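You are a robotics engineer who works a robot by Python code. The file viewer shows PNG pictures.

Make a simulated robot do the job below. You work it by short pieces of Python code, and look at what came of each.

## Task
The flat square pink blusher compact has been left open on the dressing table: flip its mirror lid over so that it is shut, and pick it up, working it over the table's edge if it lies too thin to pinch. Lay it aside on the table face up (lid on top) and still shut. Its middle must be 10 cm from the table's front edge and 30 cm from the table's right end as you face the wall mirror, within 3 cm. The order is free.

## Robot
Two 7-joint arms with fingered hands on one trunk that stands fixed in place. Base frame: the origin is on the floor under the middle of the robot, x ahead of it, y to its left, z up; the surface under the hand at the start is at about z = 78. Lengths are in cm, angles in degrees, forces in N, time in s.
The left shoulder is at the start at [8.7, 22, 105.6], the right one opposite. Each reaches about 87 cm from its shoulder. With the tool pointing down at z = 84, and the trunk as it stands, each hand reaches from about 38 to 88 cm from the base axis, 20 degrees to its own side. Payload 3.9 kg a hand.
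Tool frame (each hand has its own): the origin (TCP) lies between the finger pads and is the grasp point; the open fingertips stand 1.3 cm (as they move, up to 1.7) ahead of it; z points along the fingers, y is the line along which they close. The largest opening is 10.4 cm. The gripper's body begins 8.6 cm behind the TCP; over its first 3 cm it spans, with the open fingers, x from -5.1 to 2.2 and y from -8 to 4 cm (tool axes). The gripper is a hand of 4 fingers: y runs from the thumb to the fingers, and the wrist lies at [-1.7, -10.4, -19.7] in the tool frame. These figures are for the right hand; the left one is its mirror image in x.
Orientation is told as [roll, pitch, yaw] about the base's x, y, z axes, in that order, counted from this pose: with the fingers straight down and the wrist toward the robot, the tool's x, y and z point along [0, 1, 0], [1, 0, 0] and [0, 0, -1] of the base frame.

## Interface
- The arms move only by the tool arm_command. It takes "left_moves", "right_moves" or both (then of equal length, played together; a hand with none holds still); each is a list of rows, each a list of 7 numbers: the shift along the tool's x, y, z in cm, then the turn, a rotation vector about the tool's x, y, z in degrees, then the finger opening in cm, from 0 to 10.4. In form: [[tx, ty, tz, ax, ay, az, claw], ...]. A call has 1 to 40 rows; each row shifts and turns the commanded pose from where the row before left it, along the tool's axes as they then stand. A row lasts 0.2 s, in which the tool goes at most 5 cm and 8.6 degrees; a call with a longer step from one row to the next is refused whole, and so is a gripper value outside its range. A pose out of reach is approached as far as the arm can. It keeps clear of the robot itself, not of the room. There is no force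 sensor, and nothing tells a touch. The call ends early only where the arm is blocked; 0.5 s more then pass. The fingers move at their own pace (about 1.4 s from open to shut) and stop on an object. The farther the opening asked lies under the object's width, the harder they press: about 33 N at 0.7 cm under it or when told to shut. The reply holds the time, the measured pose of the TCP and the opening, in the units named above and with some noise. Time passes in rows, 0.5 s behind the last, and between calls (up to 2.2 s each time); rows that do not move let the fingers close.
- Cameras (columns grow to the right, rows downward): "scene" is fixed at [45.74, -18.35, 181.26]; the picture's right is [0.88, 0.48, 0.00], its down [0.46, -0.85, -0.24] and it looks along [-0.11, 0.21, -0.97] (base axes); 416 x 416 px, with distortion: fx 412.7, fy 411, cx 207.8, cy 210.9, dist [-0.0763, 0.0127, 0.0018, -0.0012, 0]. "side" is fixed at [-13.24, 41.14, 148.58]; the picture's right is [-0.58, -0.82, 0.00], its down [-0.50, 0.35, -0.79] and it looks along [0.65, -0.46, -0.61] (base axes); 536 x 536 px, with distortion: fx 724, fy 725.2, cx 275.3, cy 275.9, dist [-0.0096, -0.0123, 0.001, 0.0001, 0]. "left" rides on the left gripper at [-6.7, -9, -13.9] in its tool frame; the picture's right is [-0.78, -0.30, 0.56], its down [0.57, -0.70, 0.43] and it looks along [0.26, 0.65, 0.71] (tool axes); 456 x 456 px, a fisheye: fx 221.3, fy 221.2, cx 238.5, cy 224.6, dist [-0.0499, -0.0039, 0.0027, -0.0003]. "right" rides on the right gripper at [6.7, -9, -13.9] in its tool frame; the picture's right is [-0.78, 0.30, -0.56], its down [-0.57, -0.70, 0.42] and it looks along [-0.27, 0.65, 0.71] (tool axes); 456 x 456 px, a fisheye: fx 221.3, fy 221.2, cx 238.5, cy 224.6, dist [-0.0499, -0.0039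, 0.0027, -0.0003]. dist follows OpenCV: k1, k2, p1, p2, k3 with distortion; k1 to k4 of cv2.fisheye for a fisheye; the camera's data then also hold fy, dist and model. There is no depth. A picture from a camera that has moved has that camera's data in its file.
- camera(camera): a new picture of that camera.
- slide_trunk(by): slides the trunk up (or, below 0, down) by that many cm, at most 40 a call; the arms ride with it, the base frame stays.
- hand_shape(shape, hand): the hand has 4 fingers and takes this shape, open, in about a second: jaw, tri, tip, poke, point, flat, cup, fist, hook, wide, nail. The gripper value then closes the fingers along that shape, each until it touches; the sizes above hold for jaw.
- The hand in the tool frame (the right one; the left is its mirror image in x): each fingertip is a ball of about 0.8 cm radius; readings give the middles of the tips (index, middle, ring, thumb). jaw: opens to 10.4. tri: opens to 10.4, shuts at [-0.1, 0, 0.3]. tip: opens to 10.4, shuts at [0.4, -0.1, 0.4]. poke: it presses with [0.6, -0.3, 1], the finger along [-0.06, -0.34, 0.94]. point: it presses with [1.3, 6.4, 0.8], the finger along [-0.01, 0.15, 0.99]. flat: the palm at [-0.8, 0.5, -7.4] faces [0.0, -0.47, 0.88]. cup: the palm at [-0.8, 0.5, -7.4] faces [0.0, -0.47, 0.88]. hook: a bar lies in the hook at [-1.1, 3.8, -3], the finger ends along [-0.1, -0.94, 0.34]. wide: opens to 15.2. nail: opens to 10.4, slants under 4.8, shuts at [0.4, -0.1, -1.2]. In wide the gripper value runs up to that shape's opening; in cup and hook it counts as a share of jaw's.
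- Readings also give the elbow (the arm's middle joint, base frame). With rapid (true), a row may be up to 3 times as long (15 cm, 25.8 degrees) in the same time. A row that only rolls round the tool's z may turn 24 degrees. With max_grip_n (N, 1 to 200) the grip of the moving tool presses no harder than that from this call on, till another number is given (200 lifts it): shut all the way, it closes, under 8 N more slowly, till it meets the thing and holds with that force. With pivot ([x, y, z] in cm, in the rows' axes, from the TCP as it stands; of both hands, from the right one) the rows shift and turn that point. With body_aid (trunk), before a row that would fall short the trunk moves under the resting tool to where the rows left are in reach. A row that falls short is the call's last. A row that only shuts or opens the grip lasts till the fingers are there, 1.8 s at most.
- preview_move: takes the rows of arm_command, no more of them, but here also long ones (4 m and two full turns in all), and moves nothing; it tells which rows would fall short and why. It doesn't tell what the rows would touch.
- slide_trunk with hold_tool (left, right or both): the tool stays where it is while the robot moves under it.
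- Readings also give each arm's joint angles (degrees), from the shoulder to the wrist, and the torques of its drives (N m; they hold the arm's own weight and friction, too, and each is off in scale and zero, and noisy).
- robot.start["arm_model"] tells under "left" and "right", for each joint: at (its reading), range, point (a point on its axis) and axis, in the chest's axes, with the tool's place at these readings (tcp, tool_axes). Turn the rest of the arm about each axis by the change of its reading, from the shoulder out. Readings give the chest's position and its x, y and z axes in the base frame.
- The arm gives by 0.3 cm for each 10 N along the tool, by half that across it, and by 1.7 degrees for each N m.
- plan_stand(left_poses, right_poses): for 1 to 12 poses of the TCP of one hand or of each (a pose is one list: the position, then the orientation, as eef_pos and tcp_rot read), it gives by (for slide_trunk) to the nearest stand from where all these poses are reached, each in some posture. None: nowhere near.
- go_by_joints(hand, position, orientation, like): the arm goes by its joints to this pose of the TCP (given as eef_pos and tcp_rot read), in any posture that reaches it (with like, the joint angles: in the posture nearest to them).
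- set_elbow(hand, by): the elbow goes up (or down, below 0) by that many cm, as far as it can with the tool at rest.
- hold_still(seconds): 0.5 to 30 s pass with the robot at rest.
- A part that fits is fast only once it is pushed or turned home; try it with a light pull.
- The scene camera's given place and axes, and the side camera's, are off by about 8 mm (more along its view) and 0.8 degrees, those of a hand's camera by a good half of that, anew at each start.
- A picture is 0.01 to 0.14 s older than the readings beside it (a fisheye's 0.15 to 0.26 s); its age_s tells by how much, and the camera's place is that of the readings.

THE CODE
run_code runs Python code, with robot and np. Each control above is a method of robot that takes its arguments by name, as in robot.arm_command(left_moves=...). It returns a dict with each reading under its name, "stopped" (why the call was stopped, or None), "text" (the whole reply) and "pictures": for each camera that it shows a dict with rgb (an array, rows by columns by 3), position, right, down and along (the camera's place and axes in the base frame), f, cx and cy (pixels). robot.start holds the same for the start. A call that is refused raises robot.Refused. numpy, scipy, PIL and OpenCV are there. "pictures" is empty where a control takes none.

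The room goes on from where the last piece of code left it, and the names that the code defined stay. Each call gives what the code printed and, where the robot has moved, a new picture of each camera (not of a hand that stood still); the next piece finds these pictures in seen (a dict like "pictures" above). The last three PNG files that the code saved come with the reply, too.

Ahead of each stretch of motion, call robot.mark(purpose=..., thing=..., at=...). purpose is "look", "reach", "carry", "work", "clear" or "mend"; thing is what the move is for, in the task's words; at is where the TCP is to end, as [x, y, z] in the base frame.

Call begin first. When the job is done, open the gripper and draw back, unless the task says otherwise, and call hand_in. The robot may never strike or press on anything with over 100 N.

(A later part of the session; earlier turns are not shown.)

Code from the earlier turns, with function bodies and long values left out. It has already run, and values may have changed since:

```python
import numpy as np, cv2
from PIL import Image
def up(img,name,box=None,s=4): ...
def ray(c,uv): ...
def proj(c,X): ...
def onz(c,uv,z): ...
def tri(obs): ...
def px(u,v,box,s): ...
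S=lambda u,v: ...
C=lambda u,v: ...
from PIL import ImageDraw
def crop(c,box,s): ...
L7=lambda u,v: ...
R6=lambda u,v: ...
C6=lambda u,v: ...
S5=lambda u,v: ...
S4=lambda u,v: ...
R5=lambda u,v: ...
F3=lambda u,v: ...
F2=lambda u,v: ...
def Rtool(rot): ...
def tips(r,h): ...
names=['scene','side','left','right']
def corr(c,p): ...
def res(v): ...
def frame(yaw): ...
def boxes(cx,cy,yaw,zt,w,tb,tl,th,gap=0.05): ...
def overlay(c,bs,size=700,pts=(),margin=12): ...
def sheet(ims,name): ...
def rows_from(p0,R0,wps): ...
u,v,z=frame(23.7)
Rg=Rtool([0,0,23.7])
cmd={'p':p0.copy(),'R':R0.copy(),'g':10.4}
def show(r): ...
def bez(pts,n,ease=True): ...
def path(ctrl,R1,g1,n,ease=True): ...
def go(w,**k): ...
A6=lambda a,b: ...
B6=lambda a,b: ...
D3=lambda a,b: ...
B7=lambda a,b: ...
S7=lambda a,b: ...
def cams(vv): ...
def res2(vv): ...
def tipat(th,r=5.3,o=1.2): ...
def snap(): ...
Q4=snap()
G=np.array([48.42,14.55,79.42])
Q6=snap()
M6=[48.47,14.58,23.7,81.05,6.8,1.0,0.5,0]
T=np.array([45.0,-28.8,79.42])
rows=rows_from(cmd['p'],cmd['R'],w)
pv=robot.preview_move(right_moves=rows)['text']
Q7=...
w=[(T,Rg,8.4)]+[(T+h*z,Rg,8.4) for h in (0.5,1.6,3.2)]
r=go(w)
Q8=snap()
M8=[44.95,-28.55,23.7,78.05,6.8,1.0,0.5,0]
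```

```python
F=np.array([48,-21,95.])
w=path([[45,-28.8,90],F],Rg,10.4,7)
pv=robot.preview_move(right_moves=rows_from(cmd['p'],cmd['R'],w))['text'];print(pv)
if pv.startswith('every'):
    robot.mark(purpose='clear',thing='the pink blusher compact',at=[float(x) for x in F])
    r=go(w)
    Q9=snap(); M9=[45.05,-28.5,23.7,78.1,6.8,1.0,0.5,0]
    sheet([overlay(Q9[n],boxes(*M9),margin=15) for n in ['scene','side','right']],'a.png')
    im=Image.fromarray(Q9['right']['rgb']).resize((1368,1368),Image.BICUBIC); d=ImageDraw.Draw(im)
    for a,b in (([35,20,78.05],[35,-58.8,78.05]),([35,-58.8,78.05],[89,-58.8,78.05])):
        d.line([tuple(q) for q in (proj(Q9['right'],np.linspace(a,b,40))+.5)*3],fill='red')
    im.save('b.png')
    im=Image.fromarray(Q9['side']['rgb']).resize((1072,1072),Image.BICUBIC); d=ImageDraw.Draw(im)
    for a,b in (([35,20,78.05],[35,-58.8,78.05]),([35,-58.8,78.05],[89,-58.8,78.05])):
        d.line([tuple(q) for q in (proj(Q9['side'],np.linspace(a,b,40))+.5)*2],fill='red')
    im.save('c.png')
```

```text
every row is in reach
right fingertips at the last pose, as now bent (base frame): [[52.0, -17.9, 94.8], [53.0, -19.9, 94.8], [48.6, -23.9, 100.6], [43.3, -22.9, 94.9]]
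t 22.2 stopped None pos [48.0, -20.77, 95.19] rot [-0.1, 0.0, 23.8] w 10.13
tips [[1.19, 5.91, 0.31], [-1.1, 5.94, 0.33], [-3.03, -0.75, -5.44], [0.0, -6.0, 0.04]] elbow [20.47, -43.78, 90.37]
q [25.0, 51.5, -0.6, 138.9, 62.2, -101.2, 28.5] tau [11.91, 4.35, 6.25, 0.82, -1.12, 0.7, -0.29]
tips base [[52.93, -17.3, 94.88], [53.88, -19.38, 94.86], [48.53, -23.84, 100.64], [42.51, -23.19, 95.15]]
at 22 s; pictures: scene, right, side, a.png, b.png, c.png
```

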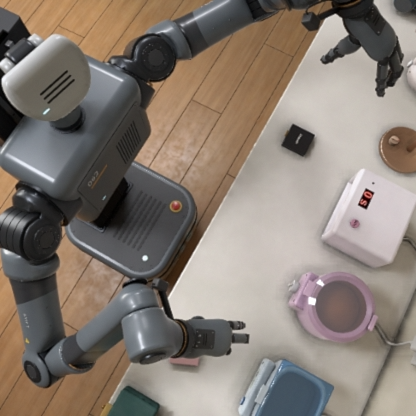

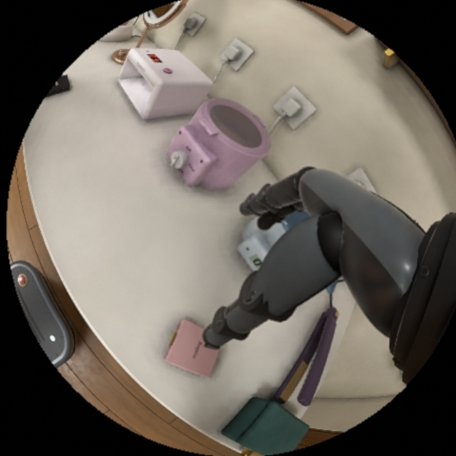

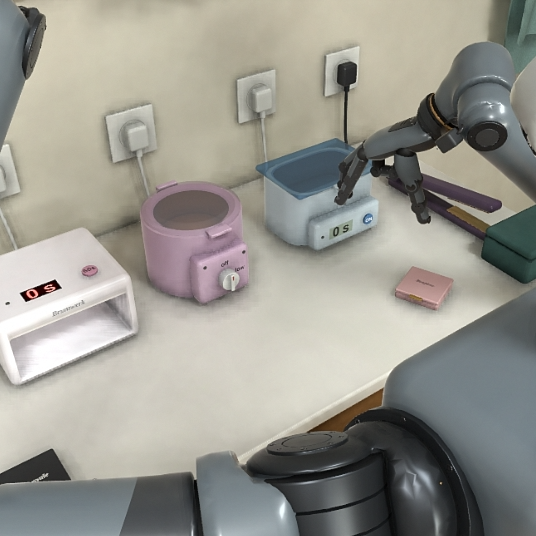

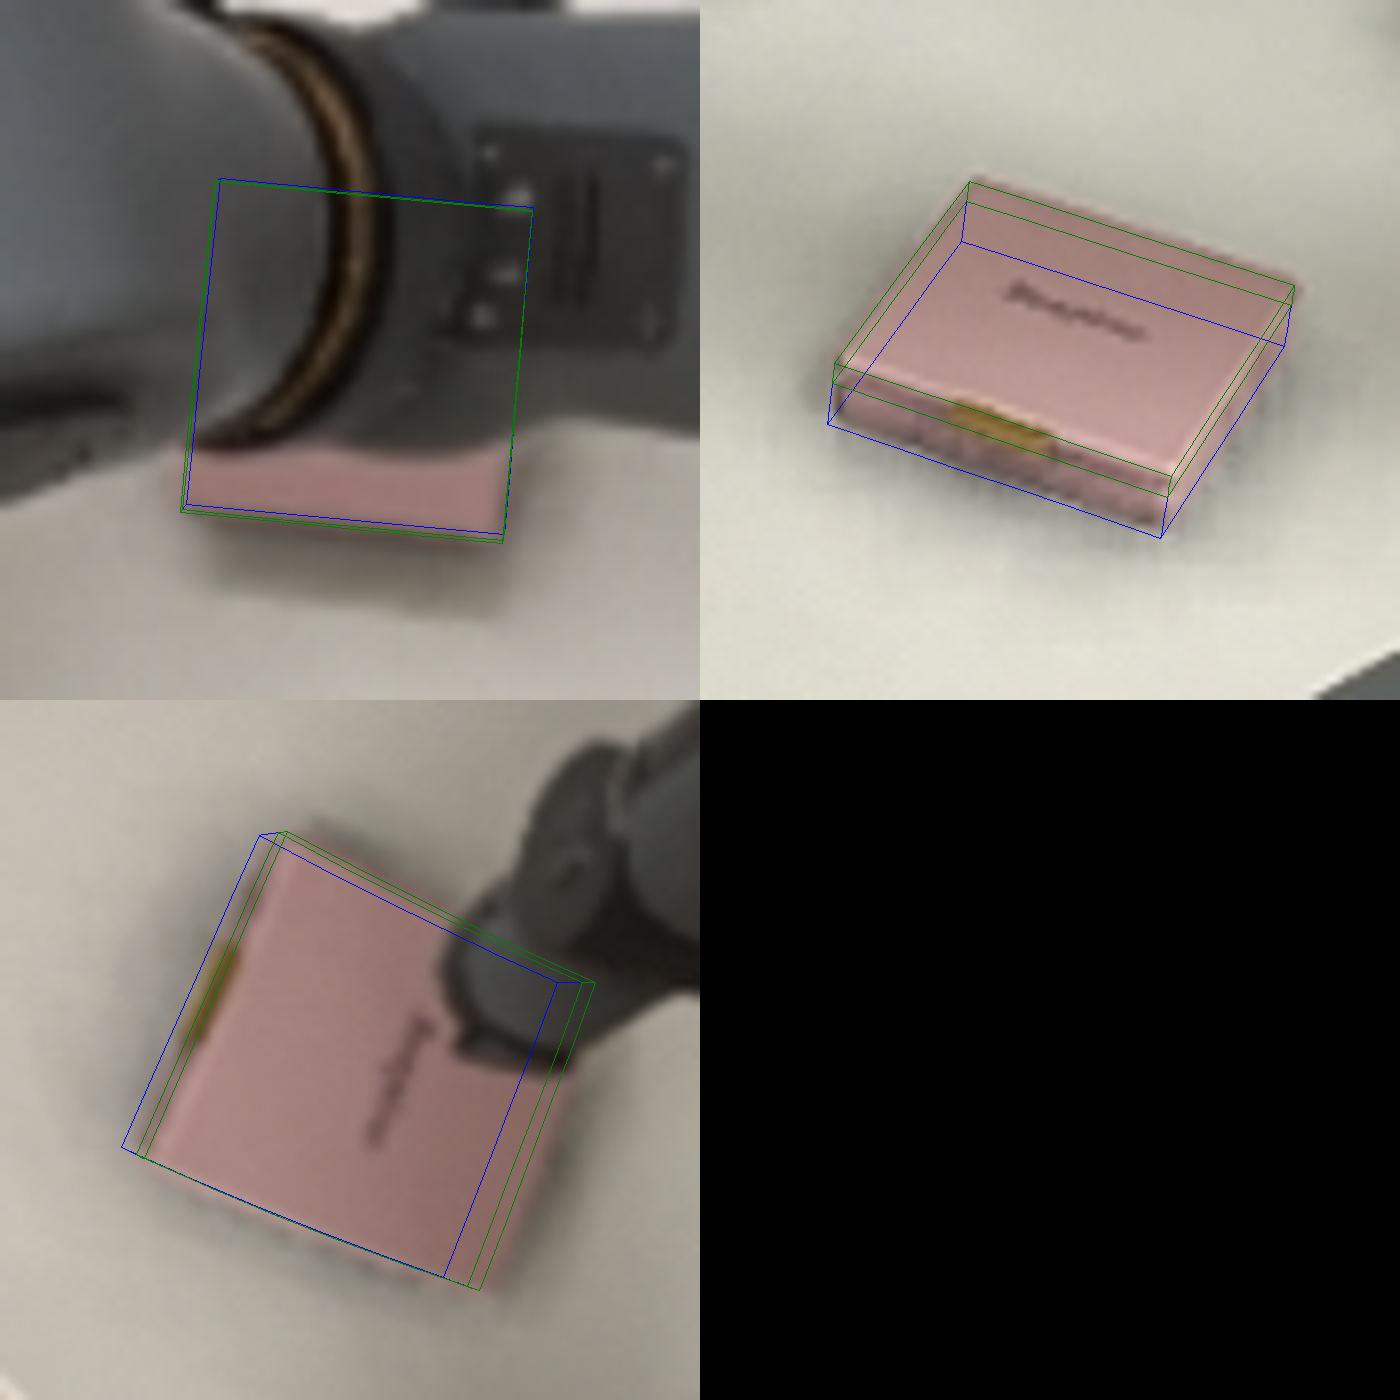

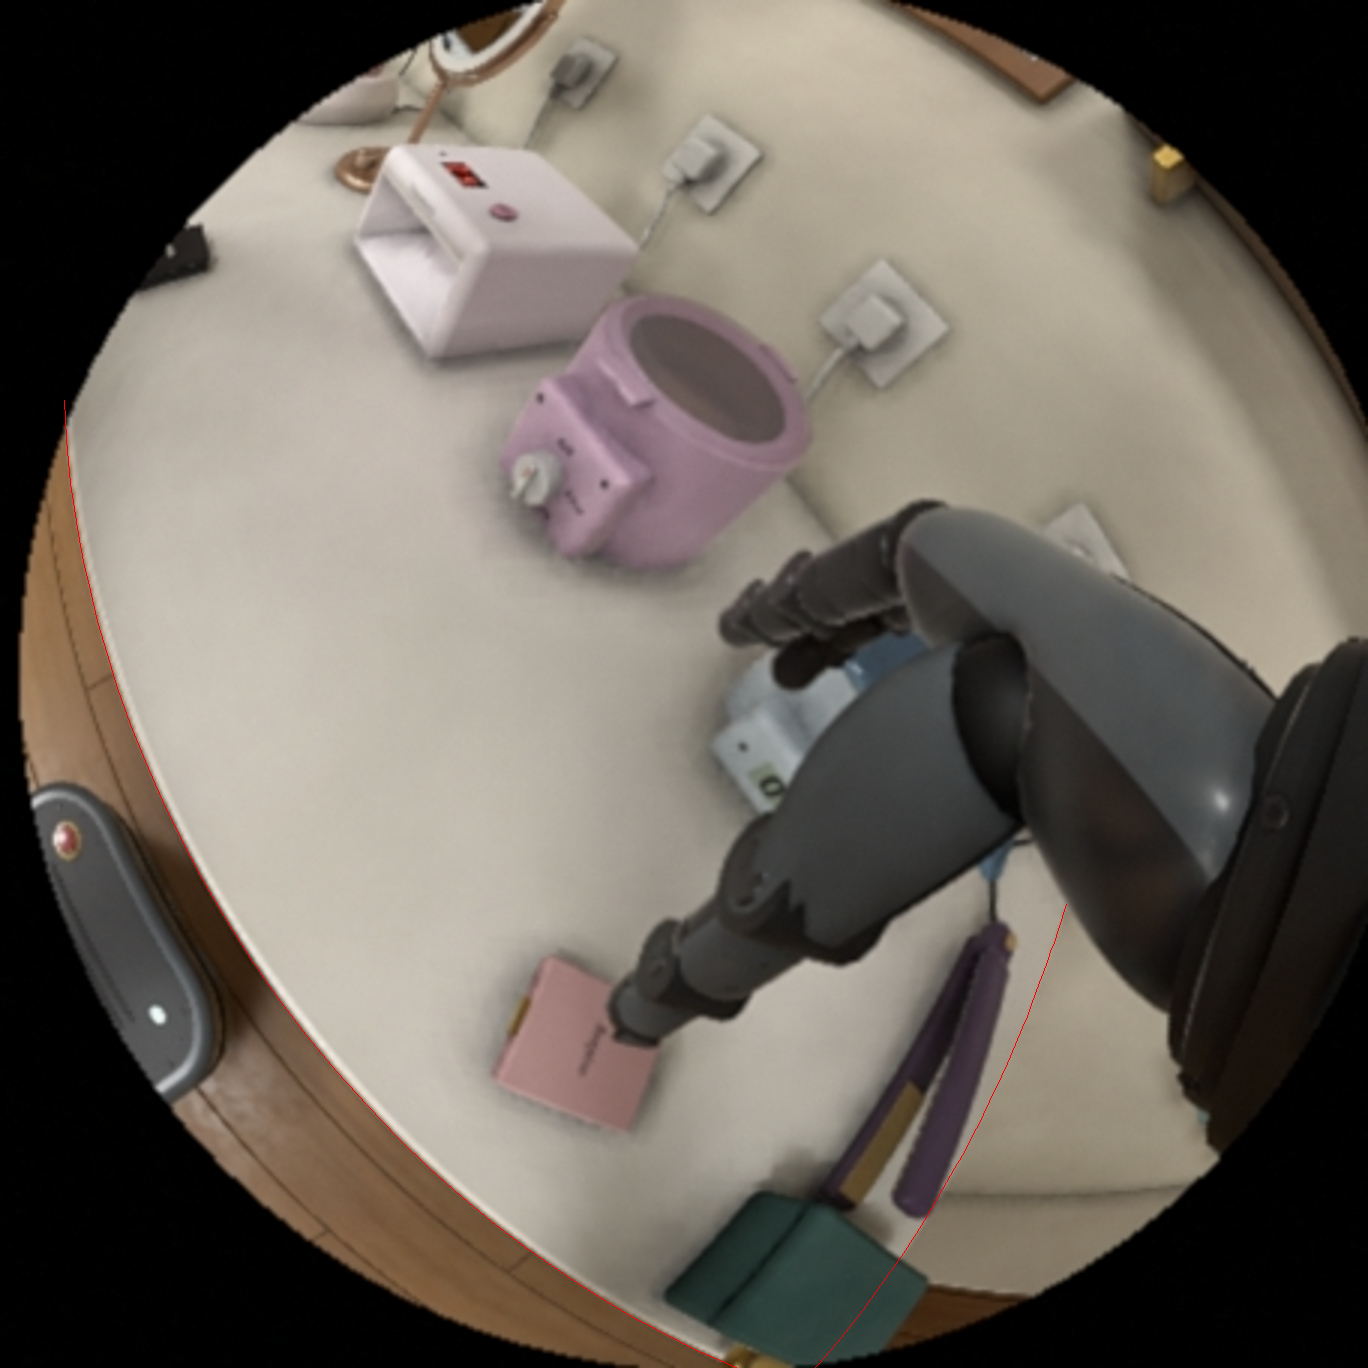

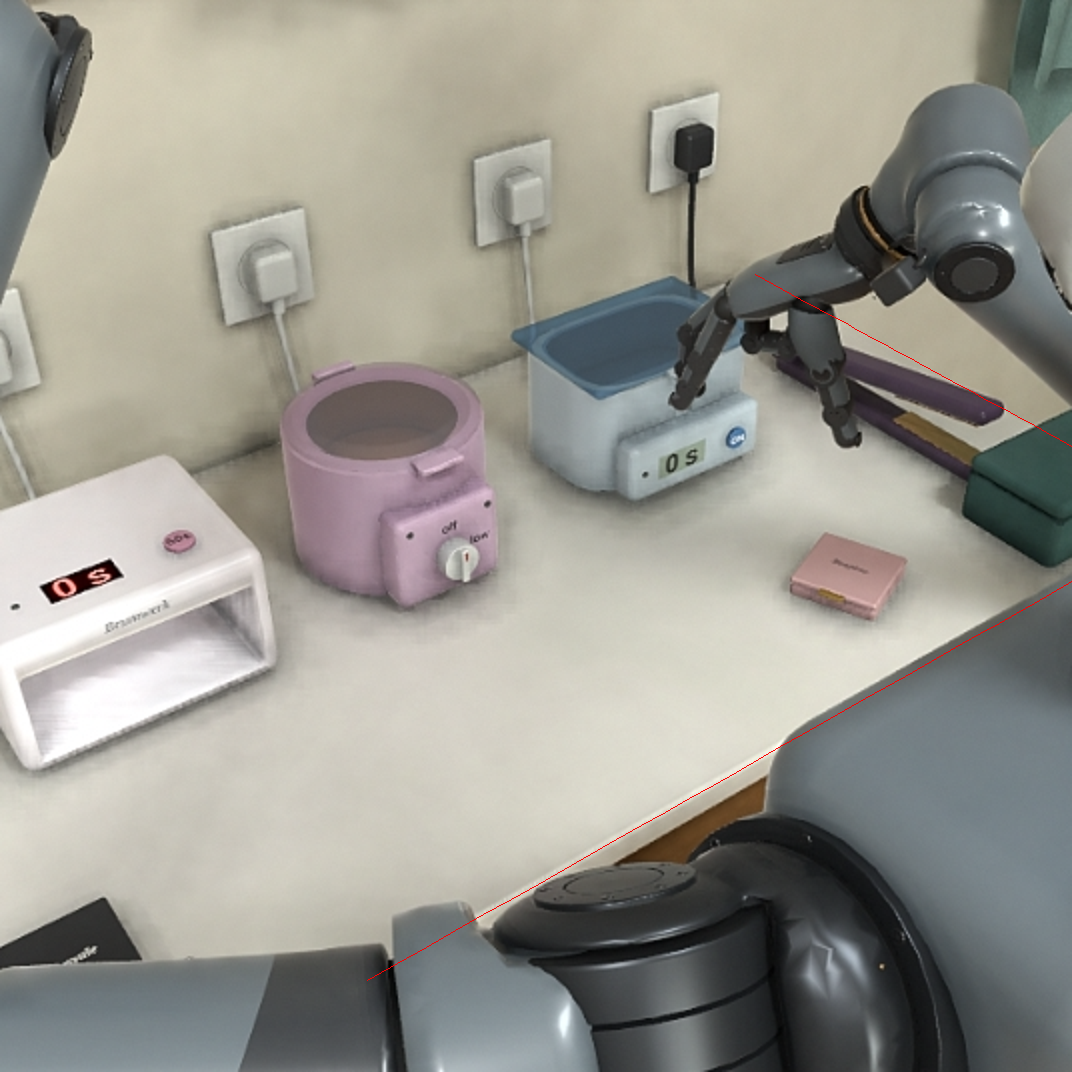

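Request:
hand_in()

```text
Handed in.
```

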